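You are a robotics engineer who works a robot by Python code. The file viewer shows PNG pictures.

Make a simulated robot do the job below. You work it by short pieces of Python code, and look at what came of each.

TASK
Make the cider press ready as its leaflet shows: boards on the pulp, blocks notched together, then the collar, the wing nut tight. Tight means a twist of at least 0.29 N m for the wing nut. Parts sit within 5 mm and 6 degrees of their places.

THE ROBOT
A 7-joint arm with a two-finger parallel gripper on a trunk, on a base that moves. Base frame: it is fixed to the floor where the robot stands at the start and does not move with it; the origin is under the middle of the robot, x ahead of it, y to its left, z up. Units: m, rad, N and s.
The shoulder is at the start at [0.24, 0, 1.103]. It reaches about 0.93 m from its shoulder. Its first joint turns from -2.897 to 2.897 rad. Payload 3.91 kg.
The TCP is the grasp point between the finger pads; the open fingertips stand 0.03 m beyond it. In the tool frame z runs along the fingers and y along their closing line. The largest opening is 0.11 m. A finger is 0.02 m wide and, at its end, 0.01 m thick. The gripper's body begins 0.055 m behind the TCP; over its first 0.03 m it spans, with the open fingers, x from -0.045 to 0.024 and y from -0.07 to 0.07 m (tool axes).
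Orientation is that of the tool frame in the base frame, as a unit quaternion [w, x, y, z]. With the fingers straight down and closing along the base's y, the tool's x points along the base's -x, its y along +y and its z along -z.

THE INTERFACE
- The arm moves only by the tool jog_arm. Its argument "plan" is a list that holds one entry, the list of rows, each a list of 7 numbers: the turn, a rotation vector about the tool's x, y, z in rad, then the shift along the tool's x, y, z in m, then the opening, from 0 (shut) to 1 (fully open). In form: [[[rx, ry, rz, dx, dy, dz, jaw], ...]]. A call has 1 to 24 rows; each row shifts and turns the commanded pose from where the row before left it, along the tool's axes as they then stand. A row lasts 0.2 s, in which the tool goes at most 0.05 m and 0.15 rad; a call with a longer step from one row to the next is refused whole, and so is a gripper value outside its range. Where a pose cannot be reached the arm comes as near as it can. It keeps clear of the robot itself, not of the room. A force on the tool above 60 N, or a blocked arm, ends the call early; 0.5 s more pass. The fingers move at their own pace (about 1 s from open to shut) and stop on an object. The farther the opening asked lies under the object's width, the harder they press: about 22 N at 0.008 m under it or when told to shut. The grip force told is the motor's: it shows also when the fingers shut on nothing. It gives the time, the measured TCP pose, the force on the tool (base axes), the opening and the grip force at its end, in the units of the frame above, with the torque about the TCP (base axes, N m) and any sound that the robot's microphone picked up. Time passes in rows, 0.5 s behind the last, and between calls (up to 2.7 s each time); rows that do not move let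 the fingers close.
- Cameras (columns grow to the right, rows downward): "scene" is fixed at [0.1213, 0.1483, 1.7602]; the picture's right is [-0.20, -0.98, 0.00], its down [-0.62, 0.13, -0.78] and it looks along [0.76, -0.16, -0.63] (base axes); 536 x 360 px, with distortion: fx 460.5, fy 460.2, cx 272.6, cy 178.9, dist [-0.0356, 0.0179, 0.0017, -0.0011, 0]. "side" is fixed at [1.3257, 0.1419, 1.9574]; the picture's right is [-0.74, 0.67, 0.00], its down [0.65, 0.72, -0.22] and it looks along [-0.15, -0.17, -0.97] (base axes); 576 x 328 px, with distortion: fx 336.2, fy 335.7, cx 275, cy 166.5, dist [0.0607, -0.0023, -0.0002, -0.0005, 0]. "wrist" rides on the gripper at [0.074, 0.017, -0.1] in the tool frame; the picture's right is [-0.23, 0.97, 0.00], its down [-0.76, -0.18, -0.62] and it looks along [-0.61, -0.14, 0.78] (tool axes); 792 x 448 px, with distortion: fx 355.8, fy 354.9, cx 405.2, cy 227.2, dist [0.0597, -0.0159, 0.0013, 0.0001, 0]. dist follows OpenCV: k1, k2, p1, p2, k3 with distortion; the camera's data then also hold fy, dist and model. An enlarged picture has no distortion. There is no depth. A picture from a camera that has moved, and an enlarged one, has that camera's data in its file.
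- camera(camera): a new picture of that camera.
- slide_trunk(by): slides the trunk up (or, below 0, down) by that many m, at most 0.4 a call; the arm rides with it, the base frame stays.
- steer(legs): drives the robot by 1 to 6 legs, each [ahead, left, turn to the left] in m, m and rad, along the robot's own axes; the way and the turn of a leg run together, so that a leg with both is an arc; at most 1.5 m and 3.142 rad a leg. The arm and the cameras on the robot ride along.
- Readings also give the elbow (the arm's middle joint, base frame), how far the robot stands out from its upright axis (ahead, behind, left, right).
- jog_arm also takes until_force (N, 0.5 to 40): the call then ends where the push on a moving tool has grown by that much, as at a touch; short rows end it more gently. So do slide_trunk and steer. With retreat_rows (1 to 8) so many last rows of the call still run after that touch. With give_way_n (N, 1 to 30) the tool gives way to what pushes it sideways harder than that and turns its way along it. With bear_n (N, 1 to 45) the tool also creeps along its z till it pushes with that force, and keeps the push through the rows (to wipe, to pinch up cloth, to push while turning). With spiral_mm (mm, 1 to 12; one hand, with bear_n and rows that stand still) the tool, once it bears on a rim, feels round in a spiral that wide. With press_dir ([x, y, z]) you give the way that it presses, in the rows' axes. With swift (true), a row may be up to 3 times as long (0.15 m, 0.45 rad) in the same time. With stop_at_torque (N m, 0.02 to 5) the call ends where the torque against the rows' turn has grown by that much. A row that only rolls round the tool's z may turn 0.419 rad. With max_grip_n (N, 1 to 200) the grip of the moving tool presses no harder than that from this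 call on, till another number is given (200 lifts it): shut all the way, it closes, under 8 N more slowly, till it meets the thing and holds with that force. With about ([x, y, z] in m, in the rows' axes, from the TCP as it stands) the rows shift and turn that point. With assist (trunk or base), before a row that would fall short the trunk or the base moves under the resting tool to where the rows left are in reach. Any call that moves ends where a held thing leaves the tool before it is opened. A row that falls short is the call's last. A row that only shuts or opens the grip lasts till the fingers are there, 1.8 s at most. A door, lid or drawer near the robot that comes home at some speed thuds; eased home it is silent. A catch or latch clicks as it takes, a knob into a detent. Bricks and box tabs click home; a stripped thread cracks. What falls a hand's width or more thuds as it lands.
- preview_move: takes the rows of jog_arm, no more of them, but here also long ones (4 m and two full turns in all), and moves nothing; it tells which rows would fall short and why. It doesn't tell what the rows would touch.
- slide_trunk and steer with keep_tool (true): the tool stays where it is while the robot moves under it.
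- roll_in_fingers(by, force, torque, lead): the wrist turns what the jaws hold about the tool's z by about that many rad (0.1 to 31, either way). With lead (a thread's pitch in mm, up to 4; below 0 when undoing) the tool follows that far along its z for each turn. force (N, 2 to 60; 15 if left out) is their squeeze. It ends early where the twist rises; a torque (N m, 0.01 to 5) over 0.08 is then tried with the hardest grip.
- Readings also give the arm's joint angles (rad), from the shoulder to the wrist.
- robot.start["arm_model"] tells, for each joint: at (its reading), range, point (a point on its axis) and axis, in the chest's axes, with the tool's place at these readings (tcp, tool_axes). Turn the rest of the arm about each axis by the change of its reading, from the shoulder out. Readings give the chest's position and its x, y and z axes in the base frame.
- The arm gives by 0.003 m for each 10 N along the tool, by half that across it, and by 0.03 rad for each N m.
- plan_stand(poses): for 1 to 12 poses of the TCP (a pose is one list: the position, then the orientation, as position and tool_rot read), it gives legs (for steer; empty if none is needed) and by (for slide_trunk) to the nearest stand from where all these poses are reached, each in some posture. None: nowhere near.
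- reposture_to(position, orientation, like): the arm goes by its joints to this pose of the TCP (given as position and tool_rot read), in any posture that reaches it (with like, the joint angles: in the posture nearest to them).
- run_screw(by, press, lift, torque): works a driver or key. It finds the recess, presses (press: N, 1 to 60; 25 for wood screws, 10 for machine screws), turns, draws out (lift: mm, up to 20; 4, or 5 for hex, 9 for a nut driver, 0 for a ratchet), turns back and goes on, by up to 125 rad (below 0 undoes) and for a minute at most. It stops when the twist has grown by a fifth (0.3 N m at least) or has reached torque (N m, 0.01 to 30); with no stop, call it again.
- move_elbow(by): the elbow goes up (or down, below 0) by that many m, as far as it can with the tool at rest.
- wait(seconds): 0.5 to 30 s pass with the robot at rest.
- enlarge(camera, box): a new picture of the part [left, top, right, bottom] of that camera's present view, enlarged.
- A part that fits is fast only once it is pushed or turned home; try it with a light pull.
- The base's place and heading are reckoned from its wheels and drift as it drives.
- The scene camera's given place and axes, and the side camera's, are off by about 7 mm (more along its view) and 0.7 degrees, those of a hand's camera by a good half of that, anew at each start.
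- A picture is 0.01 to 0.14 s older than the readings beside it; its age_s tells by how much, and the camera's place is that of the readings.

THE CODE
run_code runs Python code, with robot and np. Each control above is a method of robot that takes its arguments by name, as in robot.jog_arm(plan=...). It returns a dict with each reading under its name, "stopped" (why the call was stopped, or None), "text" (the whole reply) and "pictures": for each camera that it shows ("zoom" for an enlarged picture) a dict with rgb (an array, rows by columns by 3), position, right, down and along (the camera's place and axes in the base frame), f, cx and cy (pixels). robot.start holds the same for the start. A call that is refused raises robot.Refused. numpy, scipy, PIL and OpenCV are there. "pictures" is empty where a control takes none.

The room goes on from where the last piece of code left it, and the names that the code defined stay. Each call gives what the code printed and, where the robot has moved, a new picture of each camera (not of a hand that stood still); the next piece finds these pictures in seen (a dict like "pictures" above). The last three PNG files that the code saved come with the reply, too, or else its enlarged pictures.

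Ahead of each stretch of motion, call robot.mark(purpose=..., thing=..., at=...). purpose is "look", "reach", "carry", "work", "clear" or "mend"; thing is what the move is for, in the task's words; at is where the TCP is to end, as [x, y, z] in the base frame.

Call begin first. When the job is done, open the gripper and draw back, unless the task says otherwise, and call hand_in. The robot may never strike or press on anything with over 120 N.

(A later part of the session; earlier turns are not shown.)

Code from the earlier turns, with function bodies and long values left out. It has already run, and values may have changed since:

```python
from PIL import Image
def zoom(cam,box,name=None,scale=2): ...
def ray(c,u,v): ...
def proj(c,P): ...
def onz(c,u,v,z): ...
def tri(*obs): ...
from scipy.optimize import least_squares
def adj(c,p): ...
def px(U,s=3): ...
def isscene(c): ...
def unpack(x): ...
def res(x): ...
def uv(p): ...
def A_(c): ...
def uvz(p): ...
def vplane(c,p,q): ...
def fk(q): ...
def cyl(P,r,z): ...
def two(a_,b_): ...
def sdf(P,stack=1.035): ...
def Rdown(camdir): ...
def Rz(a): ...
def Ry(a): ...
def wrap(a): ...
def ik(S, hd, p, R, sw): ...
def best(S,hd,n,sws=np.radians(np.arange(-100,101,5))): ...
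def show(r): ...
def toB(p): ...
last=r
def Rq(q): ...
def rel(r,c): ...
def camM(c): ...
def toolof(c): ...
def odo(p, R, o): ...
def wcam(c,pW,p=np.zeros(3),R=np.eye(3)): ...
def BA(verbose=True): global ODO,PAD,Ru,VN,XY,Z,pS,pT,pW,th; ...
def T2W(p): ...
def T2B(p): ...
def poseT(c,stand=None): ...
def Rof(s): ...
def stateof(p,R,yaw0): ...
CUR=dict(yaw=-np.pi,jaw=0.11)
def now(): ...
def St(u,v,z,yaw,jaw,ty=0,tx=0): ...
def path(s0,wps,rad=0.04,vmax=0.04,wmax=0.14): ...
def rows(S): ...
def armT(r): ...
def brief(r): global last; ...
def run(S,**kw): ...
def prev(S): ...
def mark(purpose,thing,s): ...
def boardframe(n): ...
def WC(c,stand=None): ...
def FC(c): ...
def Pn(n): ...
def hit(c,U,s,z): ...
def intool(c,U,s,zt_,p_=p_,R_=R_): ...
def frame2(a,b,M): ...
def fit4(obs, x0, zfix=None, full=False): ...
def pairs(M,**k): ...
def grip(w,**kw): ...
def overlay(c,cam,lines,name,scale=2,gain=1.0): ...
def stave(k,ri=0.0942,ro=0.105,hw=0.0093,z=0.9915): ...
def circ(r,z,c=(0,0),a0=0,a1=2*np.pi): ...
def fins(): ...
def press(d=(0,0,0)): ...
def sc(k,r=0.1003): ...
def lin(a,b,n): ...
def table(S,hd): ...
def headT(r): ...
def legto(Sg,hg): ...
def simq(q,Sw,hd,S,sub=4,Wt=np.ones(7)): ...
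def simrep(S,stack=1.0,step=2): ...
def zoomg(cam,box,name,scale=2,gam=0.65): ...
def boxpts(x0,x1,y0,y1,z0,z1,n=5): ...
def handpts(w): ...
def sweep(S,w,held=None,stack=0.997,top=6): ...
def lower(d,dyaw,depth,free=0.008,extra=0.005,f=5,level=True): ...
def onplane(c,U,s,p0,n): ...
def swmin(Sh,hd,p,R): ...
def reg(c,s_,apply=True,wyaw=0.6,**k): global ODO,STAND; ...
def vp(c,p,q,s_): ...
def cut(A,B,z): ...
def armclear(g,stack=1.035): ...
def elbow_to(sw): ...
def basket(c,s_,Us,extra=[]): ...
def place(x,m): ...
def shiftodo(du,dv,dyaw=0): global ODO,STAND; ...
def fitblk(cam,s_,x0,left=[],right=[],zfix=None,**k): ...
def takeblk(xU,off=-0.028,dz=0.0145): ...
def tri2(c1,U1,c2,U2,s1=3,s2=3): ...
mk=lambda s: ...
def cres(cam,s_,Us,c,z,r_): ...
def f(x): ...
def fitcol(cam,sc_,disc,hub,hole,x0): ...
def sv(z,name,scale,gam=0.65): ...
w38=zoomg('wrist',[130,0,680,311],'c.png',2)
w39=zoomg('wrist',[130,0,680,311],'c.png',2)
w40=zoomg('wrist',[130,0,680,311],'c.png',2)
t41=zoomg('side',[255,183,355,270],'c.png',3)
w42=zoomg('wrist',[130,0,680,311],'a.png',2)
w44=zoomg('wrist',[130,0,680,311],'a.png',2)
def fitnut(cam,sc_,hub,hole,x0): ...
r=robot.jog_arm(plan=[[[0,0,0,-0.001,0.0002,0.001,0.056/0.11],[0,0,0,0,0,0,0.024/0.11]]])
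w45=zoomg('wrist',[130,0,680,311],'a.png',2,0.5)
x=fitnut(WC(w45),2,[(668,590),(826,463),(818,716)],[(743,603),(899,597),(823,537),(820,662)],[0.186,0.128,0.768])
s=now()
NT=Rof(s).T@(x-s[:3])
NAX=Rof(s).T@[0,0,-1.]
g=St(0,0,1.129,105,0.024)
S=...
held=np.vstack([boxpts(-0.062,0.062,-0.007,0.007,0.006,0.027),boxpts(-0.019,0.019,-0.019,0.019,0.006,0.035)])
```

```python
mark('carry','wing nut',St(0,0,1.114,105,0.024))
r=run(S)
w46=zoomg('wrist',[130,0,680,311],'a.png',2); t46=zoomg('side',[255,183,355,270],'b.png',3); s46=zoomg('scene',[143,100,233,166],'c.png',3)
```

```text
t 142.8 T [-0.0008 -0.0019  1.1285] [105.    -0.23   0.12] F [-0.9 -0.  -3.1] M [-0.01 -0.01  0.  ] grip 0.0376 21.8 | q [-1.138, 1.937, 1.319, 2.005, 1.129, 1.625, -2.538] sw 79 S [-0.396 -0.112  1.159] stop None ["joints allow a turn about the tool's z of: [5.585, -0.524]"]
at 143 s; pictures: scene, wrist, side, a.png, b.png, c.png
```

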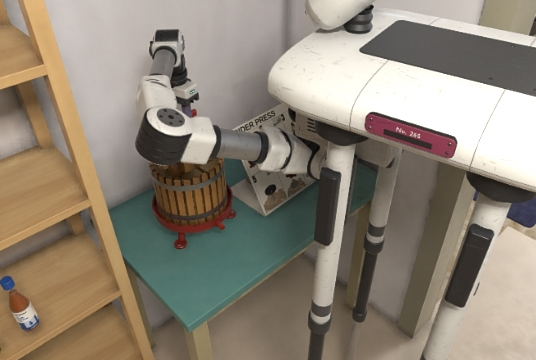

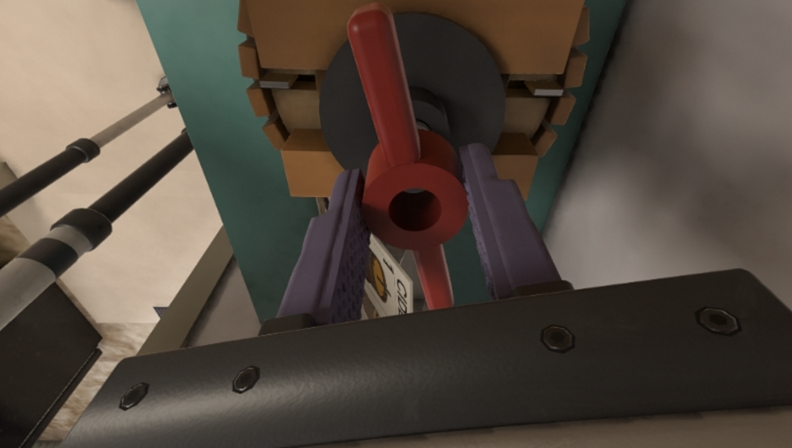

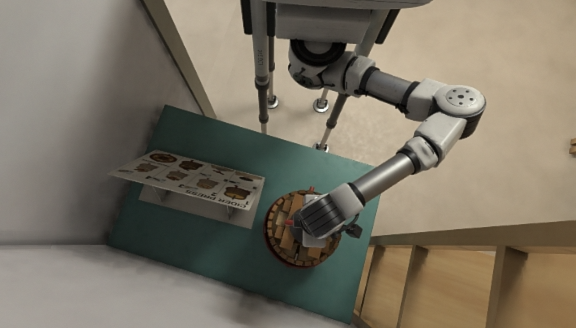

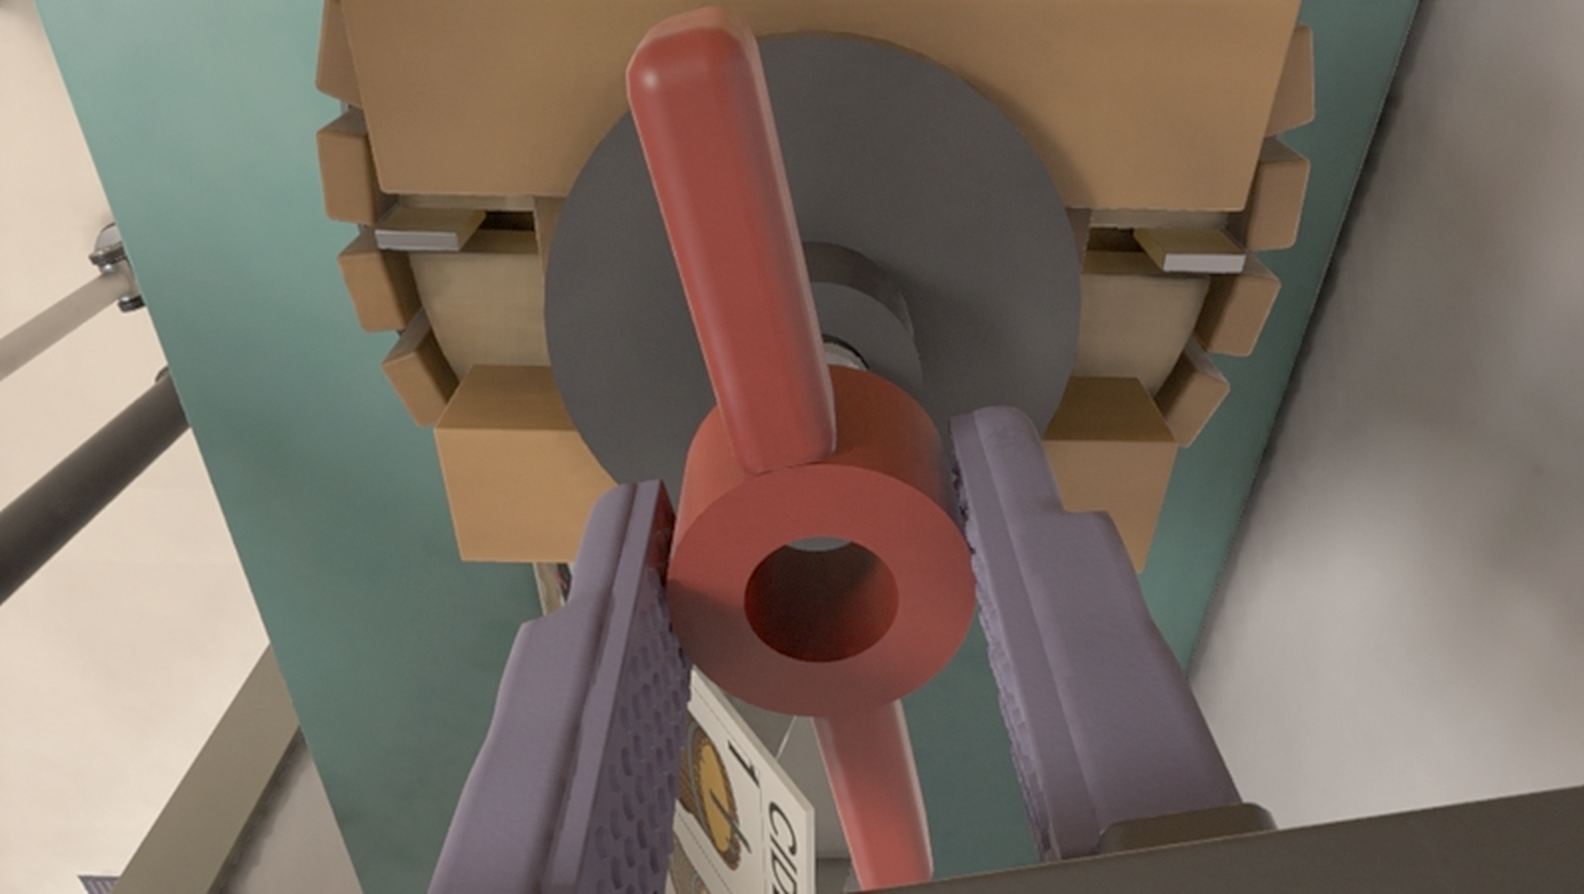

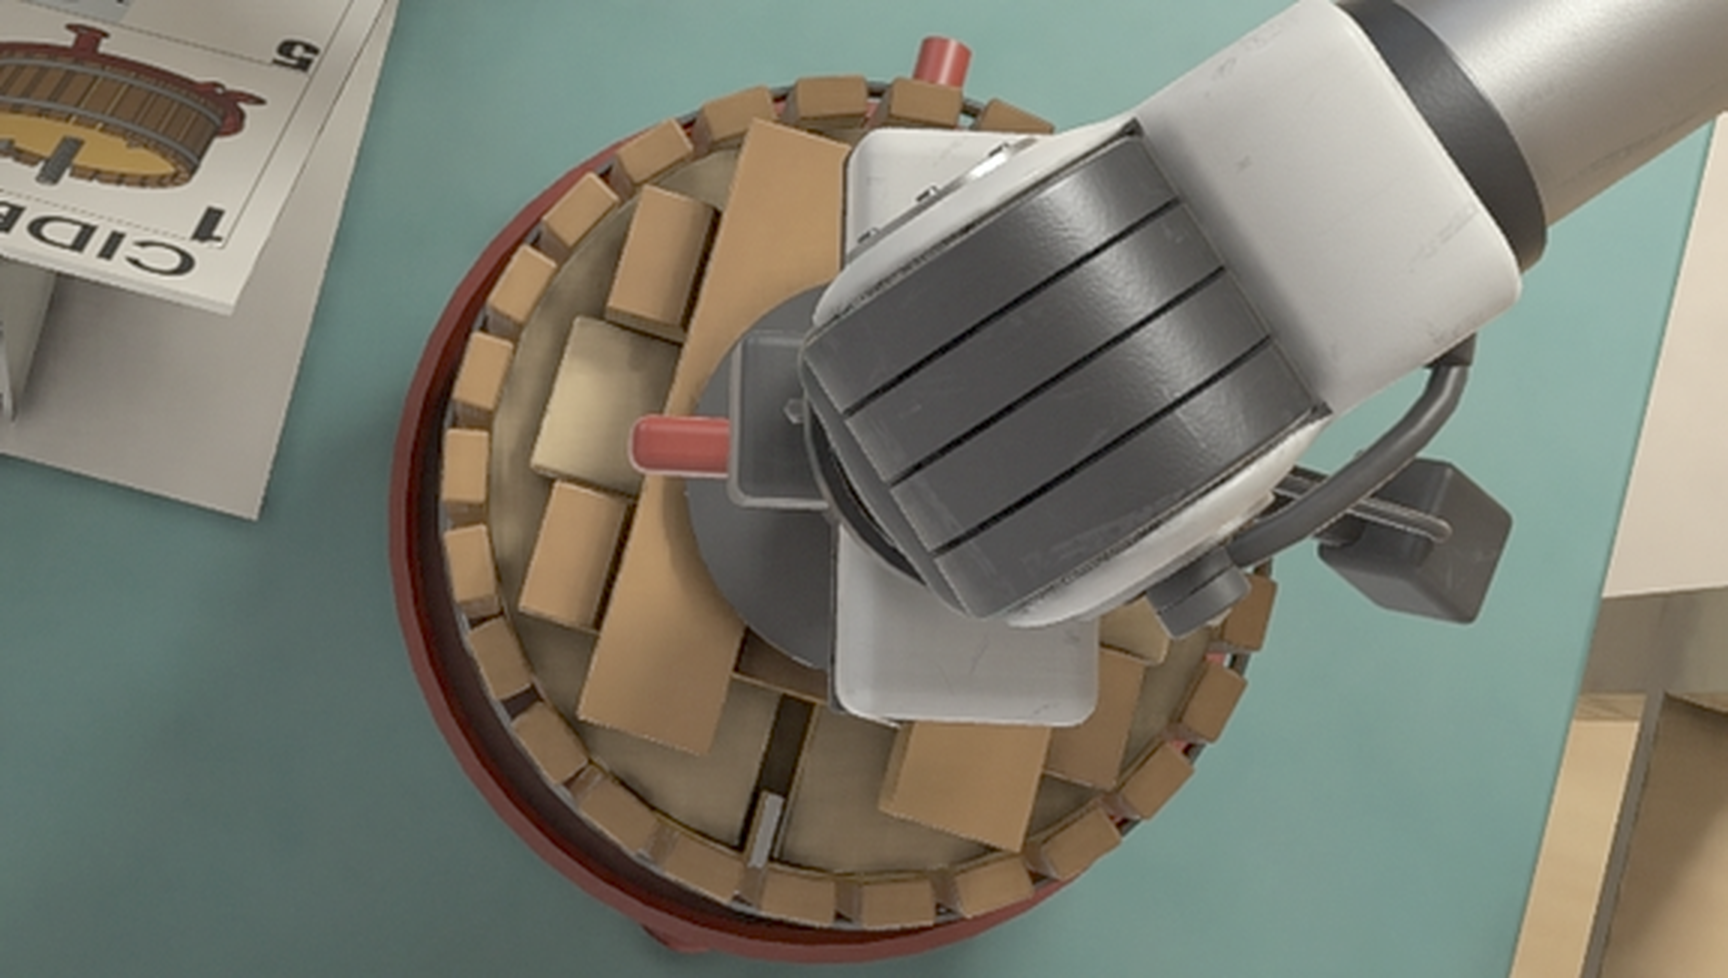

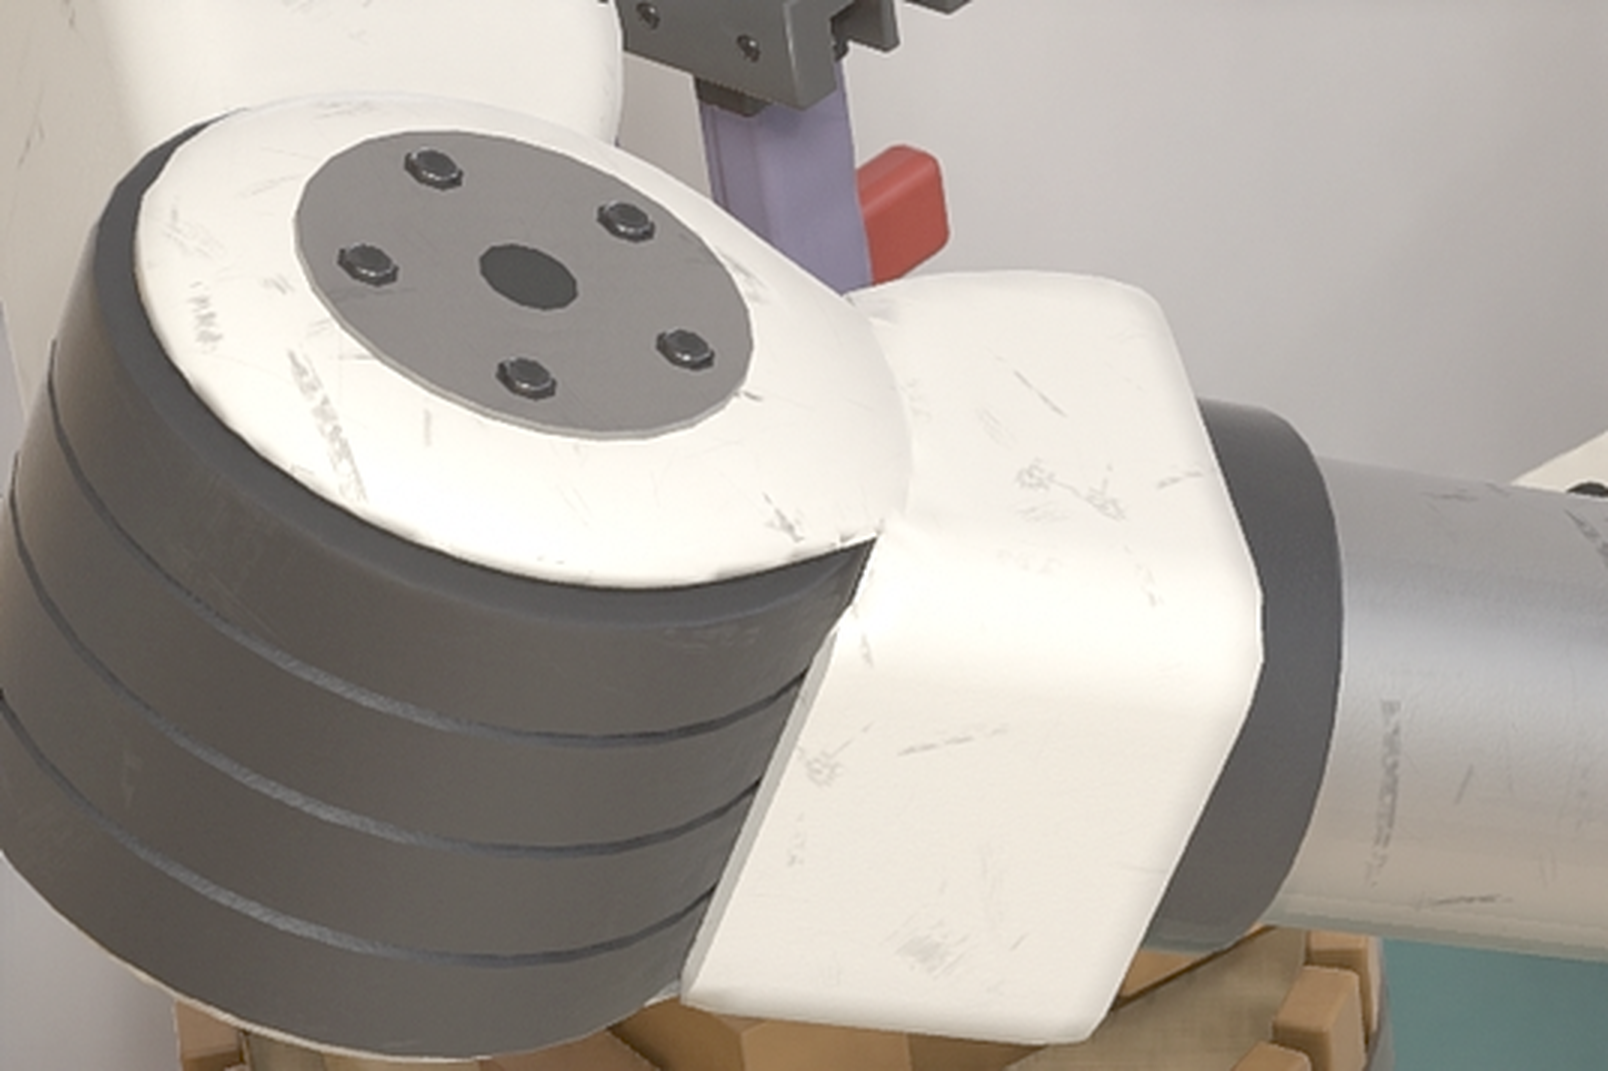

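```python
ct=FC(t41)
s_=least_squares(lambda x: cres(ct,3,[(688,478),(1089,480),(888,275),(888,681)],x[:2],1.0417,x[2]),[0,0,0.048],x_scale=1e-3); print('collar side',s_.x,hit(ct,(900,467),3,1.0826))
c40=fitcol(WC(w40),2,[(565,300),(1076,280),(820,38),(820,544)],[(822,268),(718,365),(922,362)],[],[0,0,1.062]); print(hit(WC(w40),(830,424),2,c40[2]+0.0208))
cam=WC(w46)
c46=fitcol(cam,2,[(545,305),(1082,290),(815,36),(617,483),(1047,428),(632,115),(1000,105)],[(822,282)],[(830,336)],[0,0,1.062])
print(reg(w46,2,apply=False,finF=(1165,262),finN=(458,243)))
x=fitnut(cam,2,[(668,590),(826,463),(818,716)],[(743,603),(899,597),(823,537),(820,662)],[0,0,1.12])
ct=FC(t46); a=hit(ct,(629,445),3,1.108); b=hit(ct,(728,446),3,1.112); print(a,b, a+0.062*np.array([np.cos(np.radians(105.7)),np.sin(np.radians(105.7)),0]))
print([hit(WC(w42),U,2,0.766) for U in [(905,731)]], hit(WC(w44),(705,24),2,0.7525))
print(tri2(t46,(640,445),s46,(915,152),3,3) if False else '')
```

```text
collar side [-0.0011  0.0013  0.0479] [-0.0003  0.0001  1.0826]
collar [0.0006 0.0007 1.0617] 0.19194756230821314
[0.0018 0.0008 1.0825]
collar [-0.0008 -0.0006  1.063 ] 0.2827404260899967
fit [-0.0003 -0.0018 -0.0001] [0.33] rms 0.0
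[-0.0003 -0.0018 -0.0001  0.0057]
nut [-0.0006 -0.001   1.1219] 0.12068490611328037
[ 0.0153 -0.0606  1.108 ] [ 0.0092 -0.0397  1.112 ] [-0.0015 -0.0009  1.108 ]
[array([0.1861, 0.0666, 0.766 ])] [0.1873 0.1896 0.7525]
at 143 s; pictures: none, as the robot has not moved
```

```python
r=lower([0.0009,0.0003],0,0.014,free=0.005,extra=0.007,f=5)
print(r['position'])
w47=zoomg('wrist',[130,0,680,311],'a.png',2); t47=zoomg('side',[255,183,355,270],'b.png',3)
```

```text
t 144.9 T [0.0017 0.0001 1.114 ] [105.12   0.04  -0.1 ] F [-3.4  1.7 -2.8] M [ 0.07 -0.02 -0.06] grip 0.0376 21.2 | q [-1.136, 1.929, 1.347, 2.023, 1.154, 1.604, -2.545] sw 78 S [-0.396 -0.112  1.159] stop stopped in row 8: the force on the tool changed by as much as was asked; the commanded pose now lies on the row's line, as far along as the tool got ["joints allow a turn about the tool's z of: [5.585, -0.524]", "stopped in row 8: the force on the tool changed by as much as was asked; the commanded pose now lies on the row's line, as far along as the tool got"]
[1.2241, 0.1668, 1.1143]
at 145 s; pictures: scene, wrist, side, a.png, b.png
```

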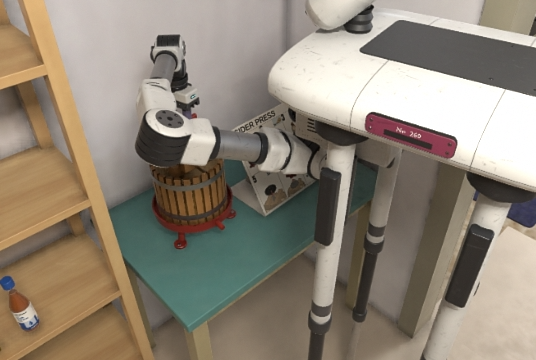

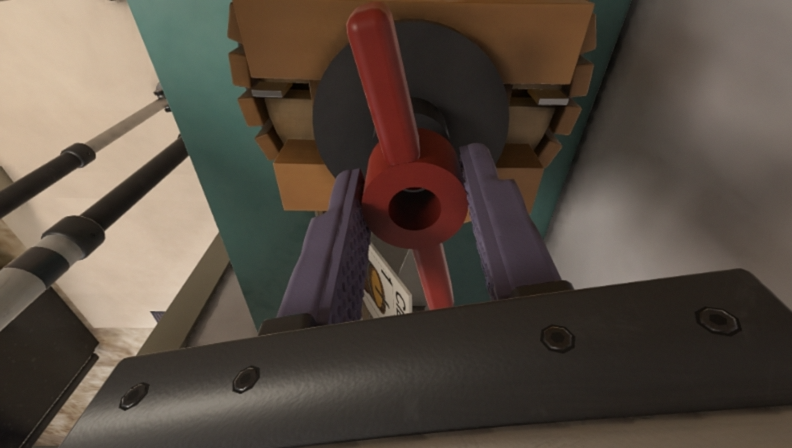

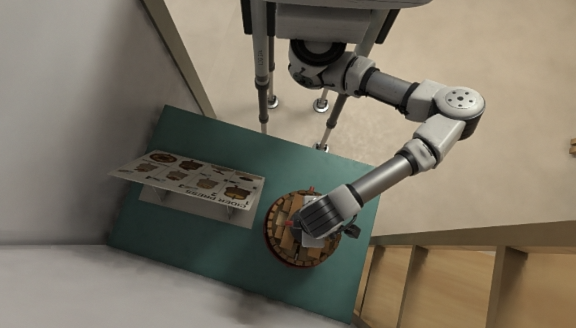

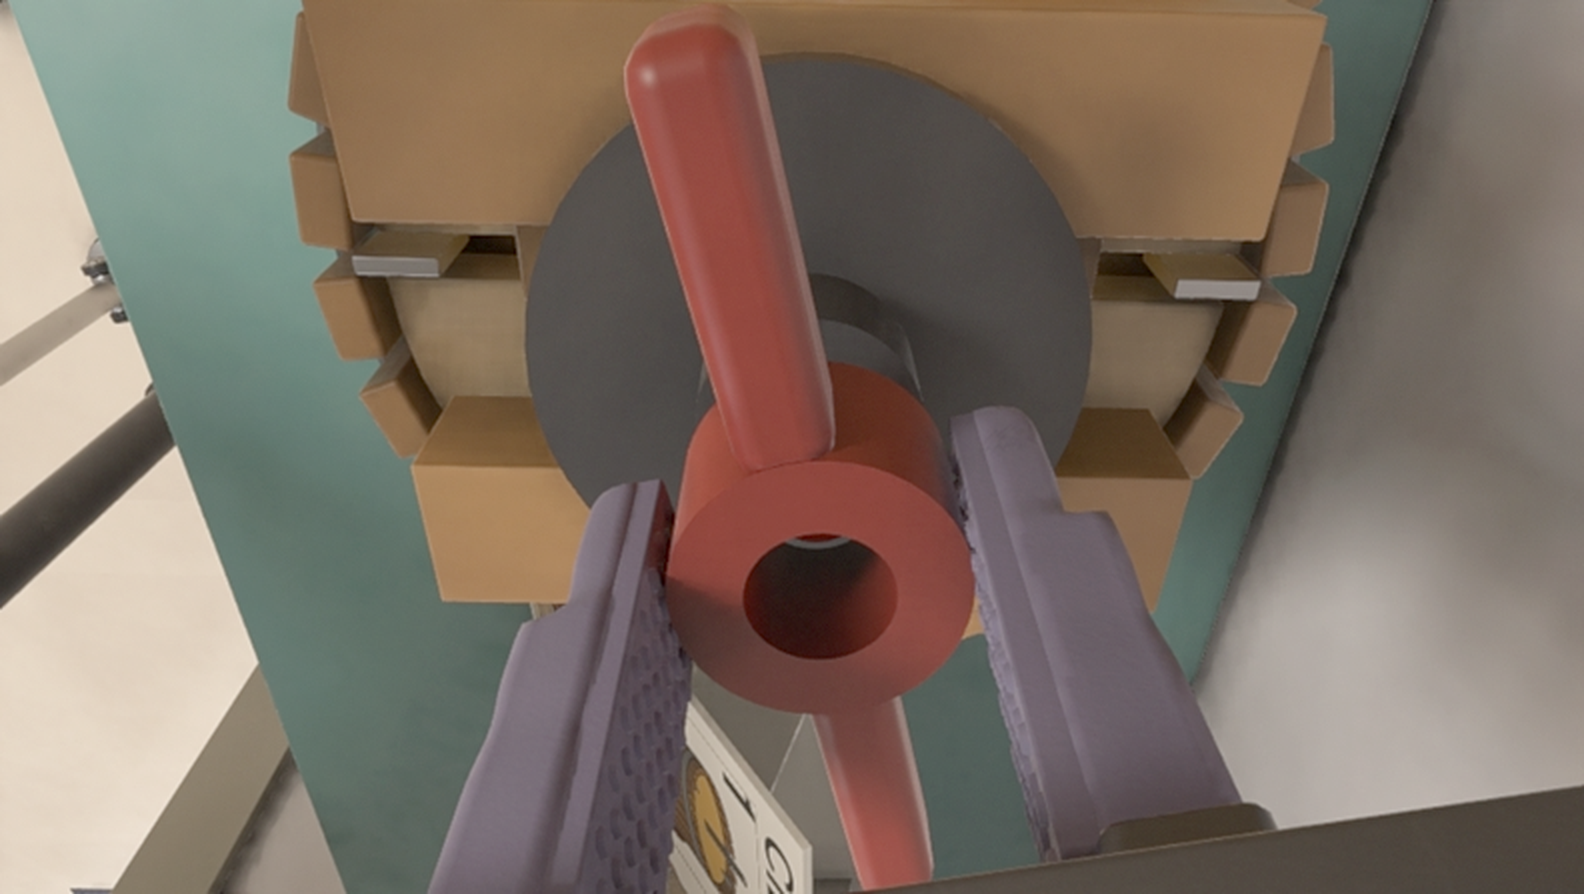

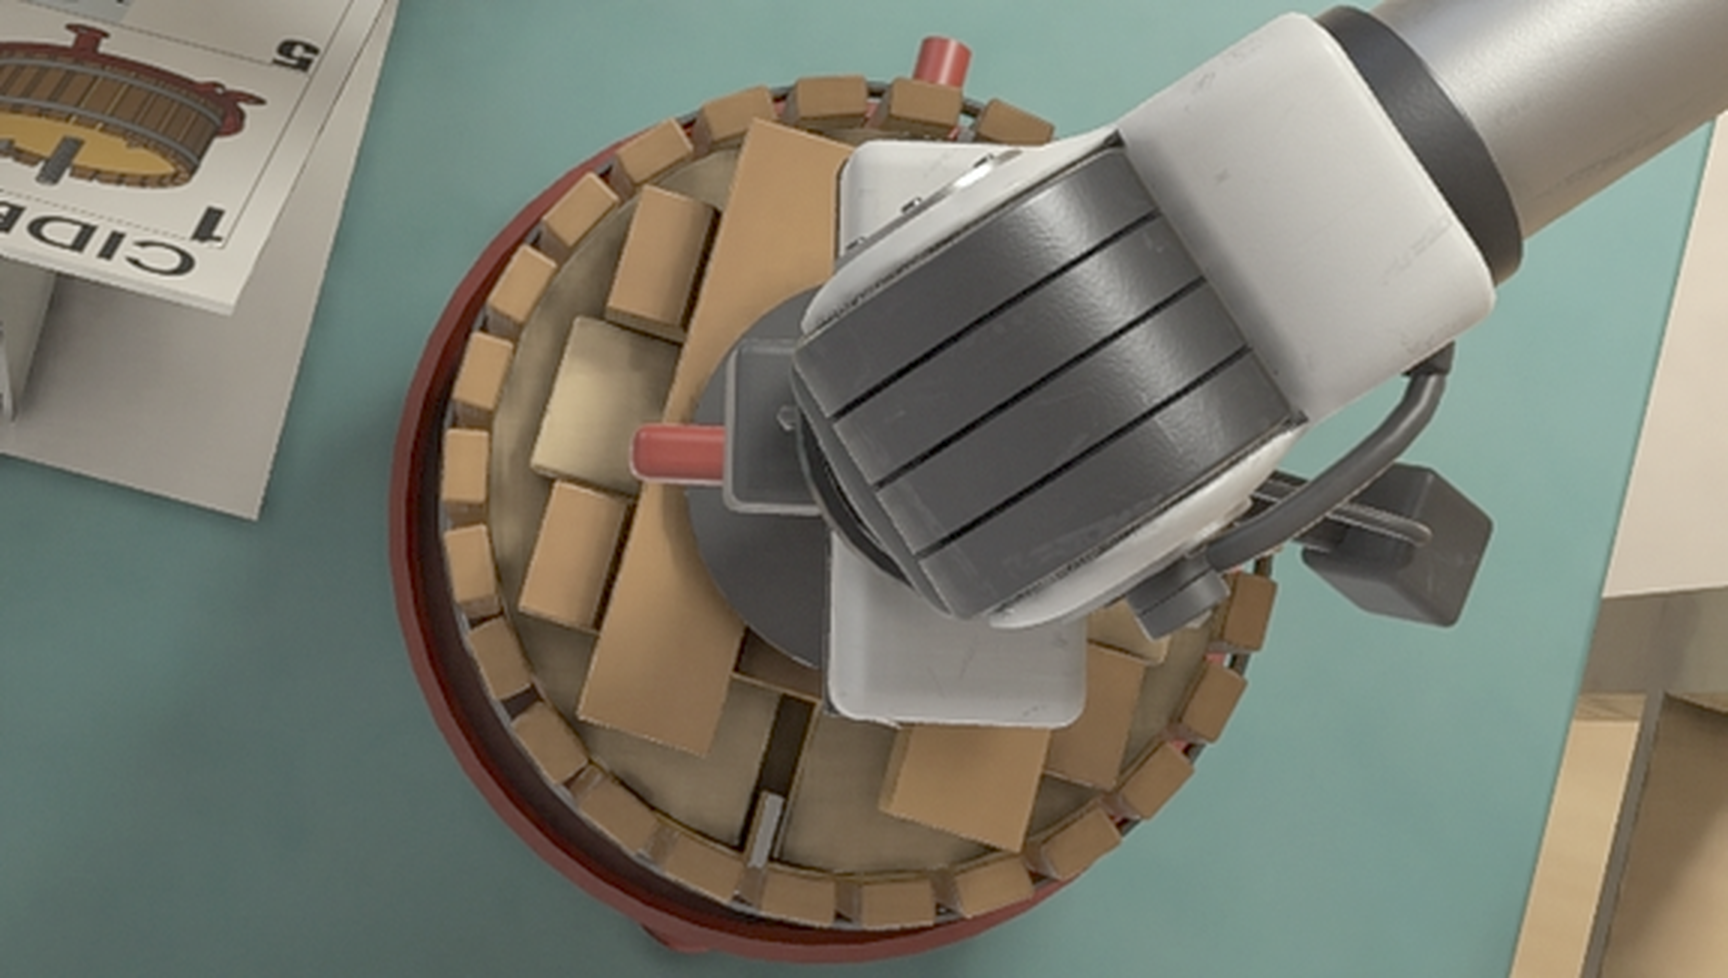

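```python
cam=WC(w47)
c47=fitcol(cam,2,[(525,340),(1092,322),(810,56),(588,527),(1055,478),(632,125),(1000,125)],[(820,320)],[],[0,0,1.062])
print(reg(w47,2,apply=False,finF=(1175,289),finN=(438,267)))
x=fitnut(cam,2,[(668,588),(825,461),(818,713)],[(743,600),(897,594),(822,534),(819,659)],[0,0,1.12])
ct=FC(t47); a=hit(ct,(630,453),3,1.094); b=hit(ct,(724,455),3,1.098); print(a,b, a+0.0615*np.array([np.cos(np.radians(105.8)),np.sin(np.radians(105.8)),0]))
z=zoomg('wrist',[350,165,480,240],'a.png',1,0.5)
z=zoomg('side',[105,140,270,215],'b.png',3)
im=Image.open('b.png').rotate(180); im.save('b.png')
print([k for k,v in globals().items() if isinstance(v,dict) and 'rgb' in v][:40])
```

```text
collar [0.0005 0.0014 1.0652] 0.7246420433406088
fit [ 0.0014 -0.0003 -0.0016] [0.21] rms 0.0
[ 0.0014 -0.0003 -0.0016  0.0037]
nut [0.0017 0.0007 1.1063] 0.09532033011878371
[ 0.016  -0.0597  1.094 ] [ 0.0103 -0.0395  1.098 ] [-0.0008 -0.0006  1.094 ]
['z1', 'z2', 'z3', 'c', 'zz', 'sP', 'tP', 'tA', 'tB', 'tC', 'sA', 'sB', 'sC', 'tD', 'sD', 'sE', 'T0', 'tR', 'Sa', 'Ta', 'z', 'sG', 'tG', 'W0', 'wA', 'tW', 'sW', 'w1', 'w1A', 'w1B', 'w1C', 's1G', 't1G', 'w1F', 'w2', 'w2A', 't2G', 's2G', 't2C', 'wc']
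at 145 s; pictures: a.png, b.png
```

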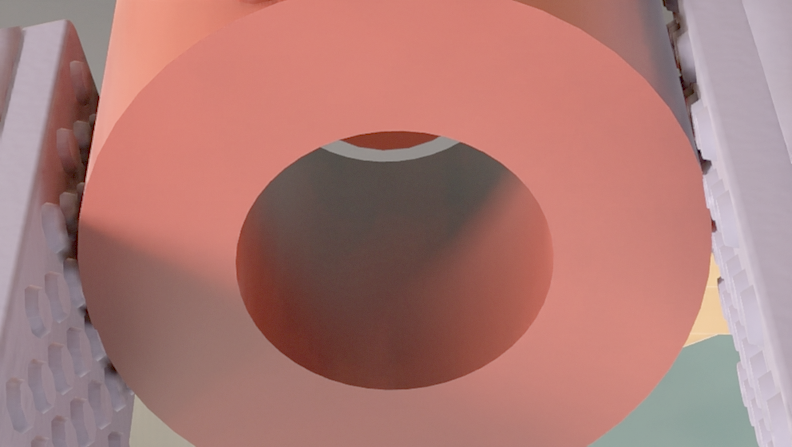

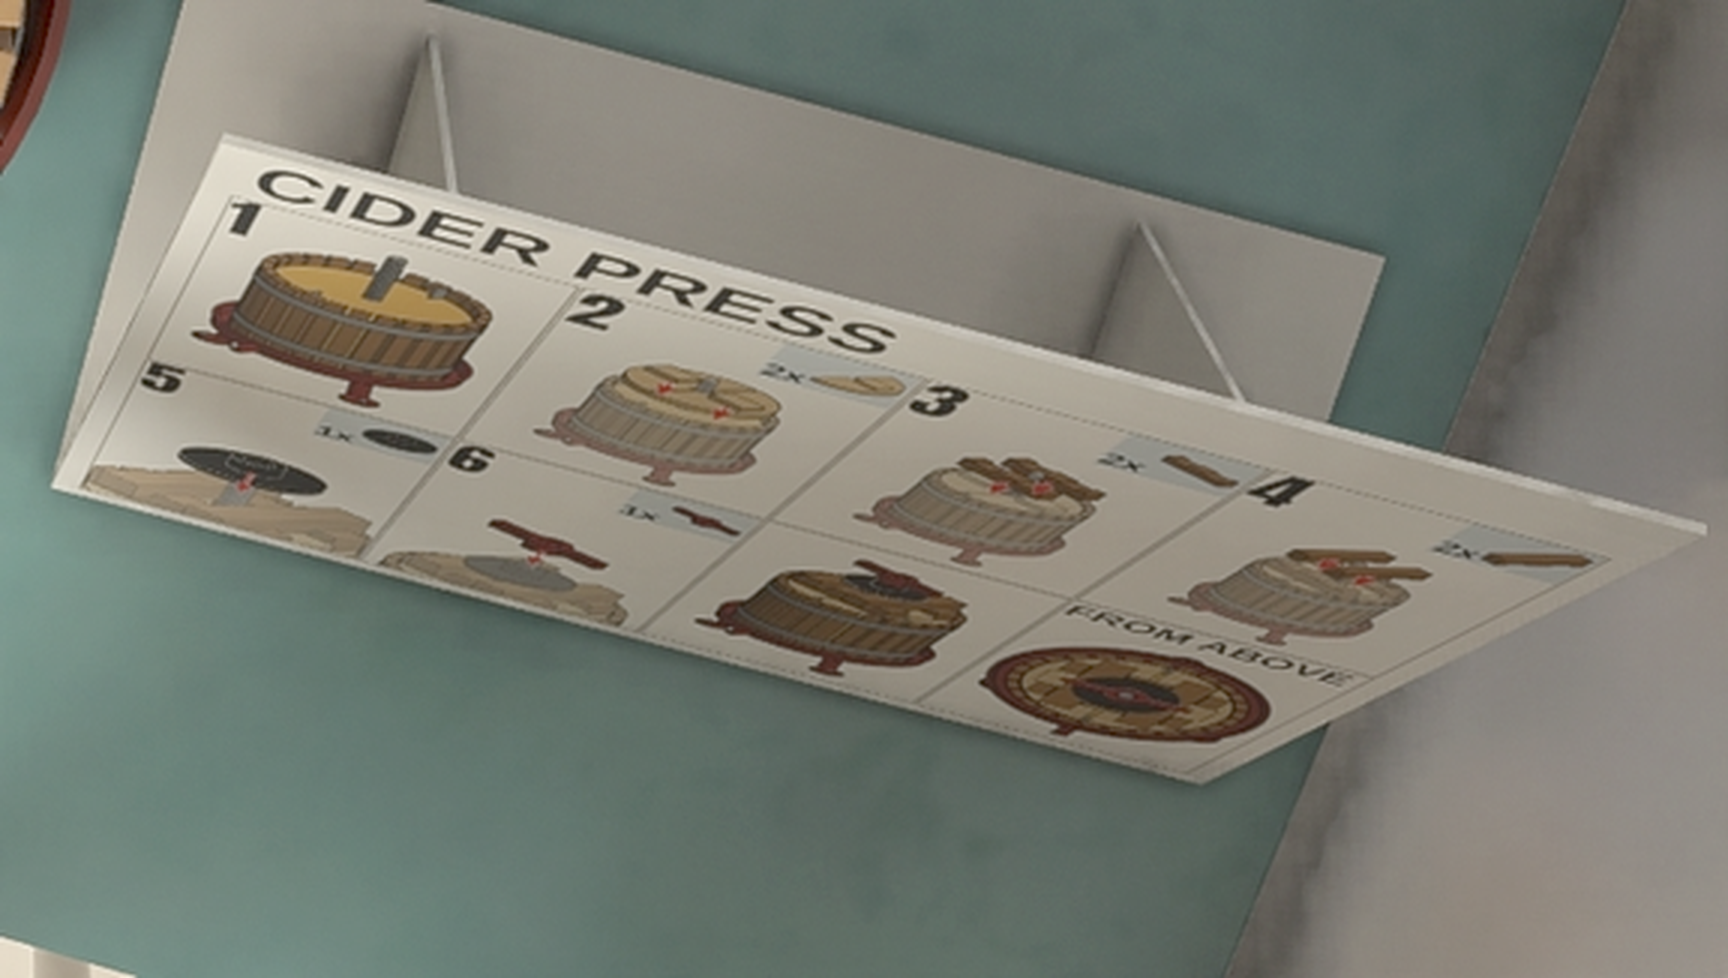

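```python
mark('work','wing nut',St(0,0,1.11,-185,0.024))
def turn(ang,step=0.3,pitch=0.004,jaw=None,d0=(0,0),**kw):
    n=int(np.ceil(abs(ang)/step-1e-9)); a=ang/n; j=(CUR['jaw'] if jaw is None else jaw)/0.11
    R_=[[0,0,a,0,0,pitch*a/(2*np.pi),j] for _ in range(n)]; R_[0][3:5]=[float(d0[0]),float(d0[1])]
    q0=last['joint angles'][6]
    r=robot.jog_arm(plan=[R_],**kw); CUR['yaw']-=r['joint angles'][6]-q0; brief(r); return r
s=now(); d=Rof(s).T@[-0.0004,0.0002,0]
r=turn(2.4,d0=d[:2],bear_n=2,stop_at_torque=0.25,about=[0.0006,0.0001,0.02])
w48=zoomg('wrist',[130,0,680,311],'a.png',2)
```

```text
t 147.0 T [-0.0006  0.0007  1.1126] [-32.55  -0.02  -0.04] F [-3.6 -1.7 -4.9] M [0.01 0.01 0.01] grip 0.0376 22.3 | q [-1.058, 1.667, 1.197, 2.023, 1.311, 1.859, -0.23] sw 97 S [-0.396 -0.112  1.159] stop None ["joints allow a turn about the tool's z of: [3.142, -2.967]"]
at 147 s; pictures: scene, wrist, side, a.png
```

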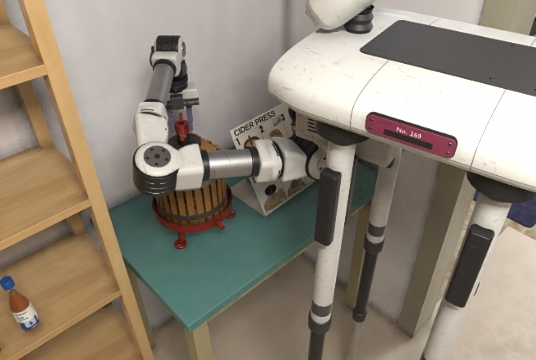

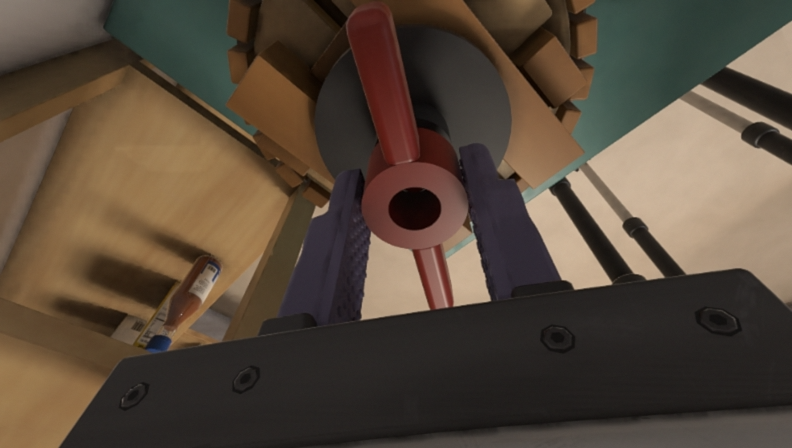

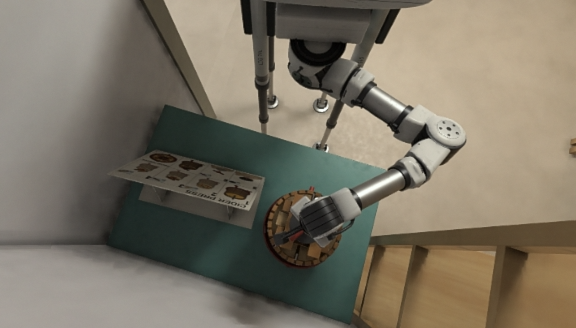

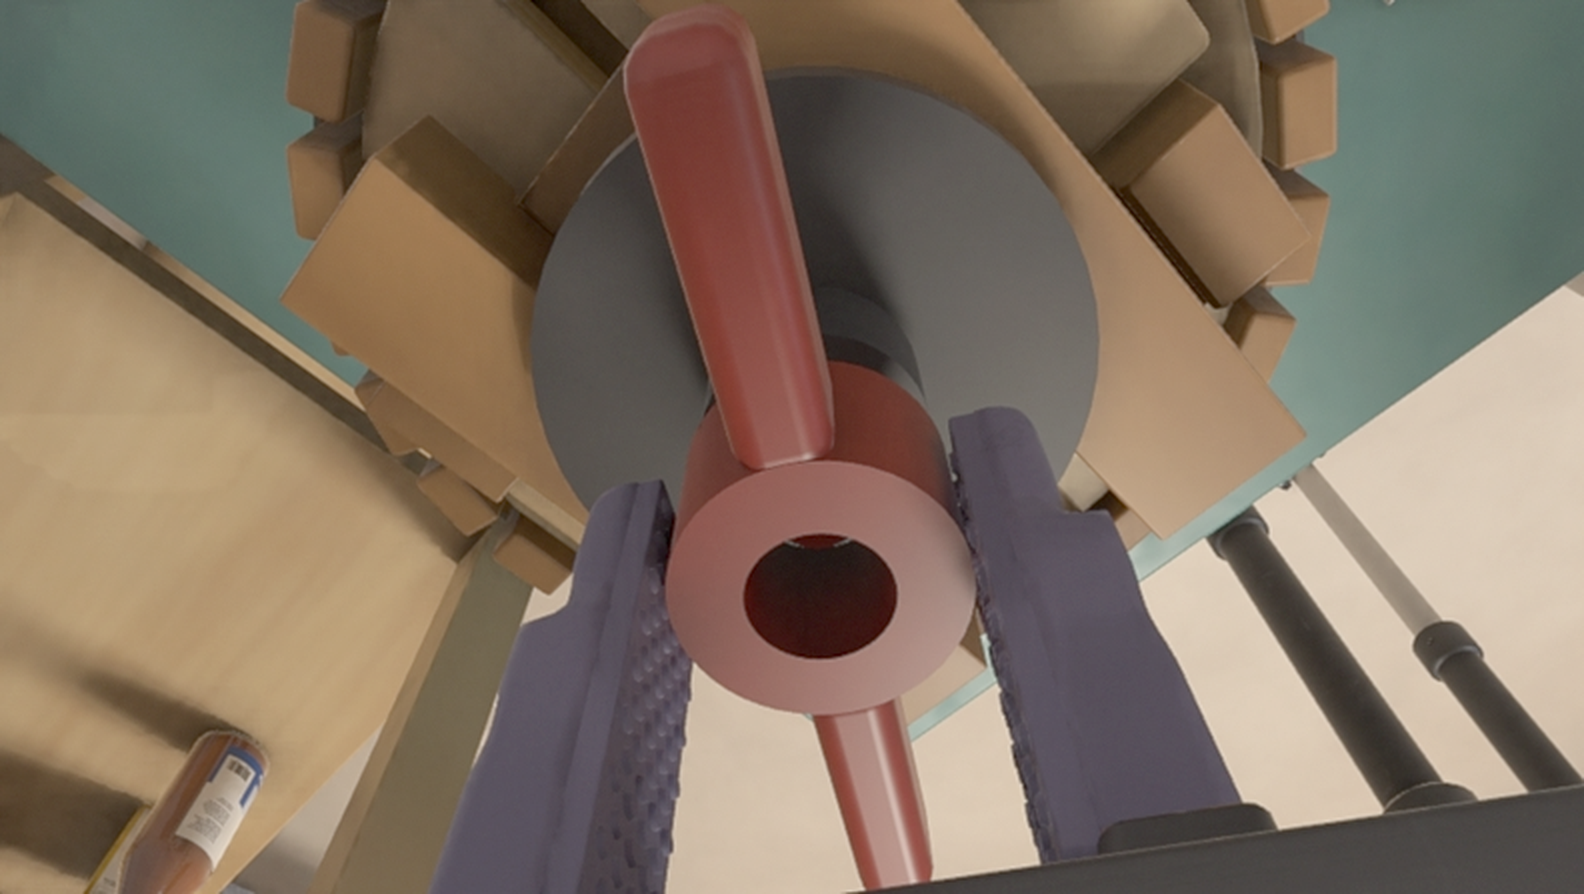

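```python
s48=zoomg('scene',[160,108,205,153],'b.png',3)
s=now(); d=Rof(s).T@[-0.0005,-0.0003,0]
r=turn(2.7,step=0.34,d0=d[:2],bear_n=2,stop_at_torque=0.25,about=[0.0006,0.0001,0.02])
w49=zoomg('wrist',[130,0,680,311],'a.png',2); s49=zoomg('scene',[160,108,205,153],'c.png',3)
```

```text
t 149.1 T [ 0.0002 -0.001   1.1118] [-187.3     0.09   -0.1 ] F [-3.3  0.8 -1.2] M [-0.02  0.    0.06] grip 0.0376 22.0 | q [-0.981, 1.504, 1.091, 2.025, 1.412, 2.032, 2.428] sw 109 S [-0.396 -0.112  1.159] stop None ["joints allow a turn about the tool's z of: [0.524, -5.585]"]
at 149 s; pictures: scene, wrist, side, b.png, a.png, c.png
```

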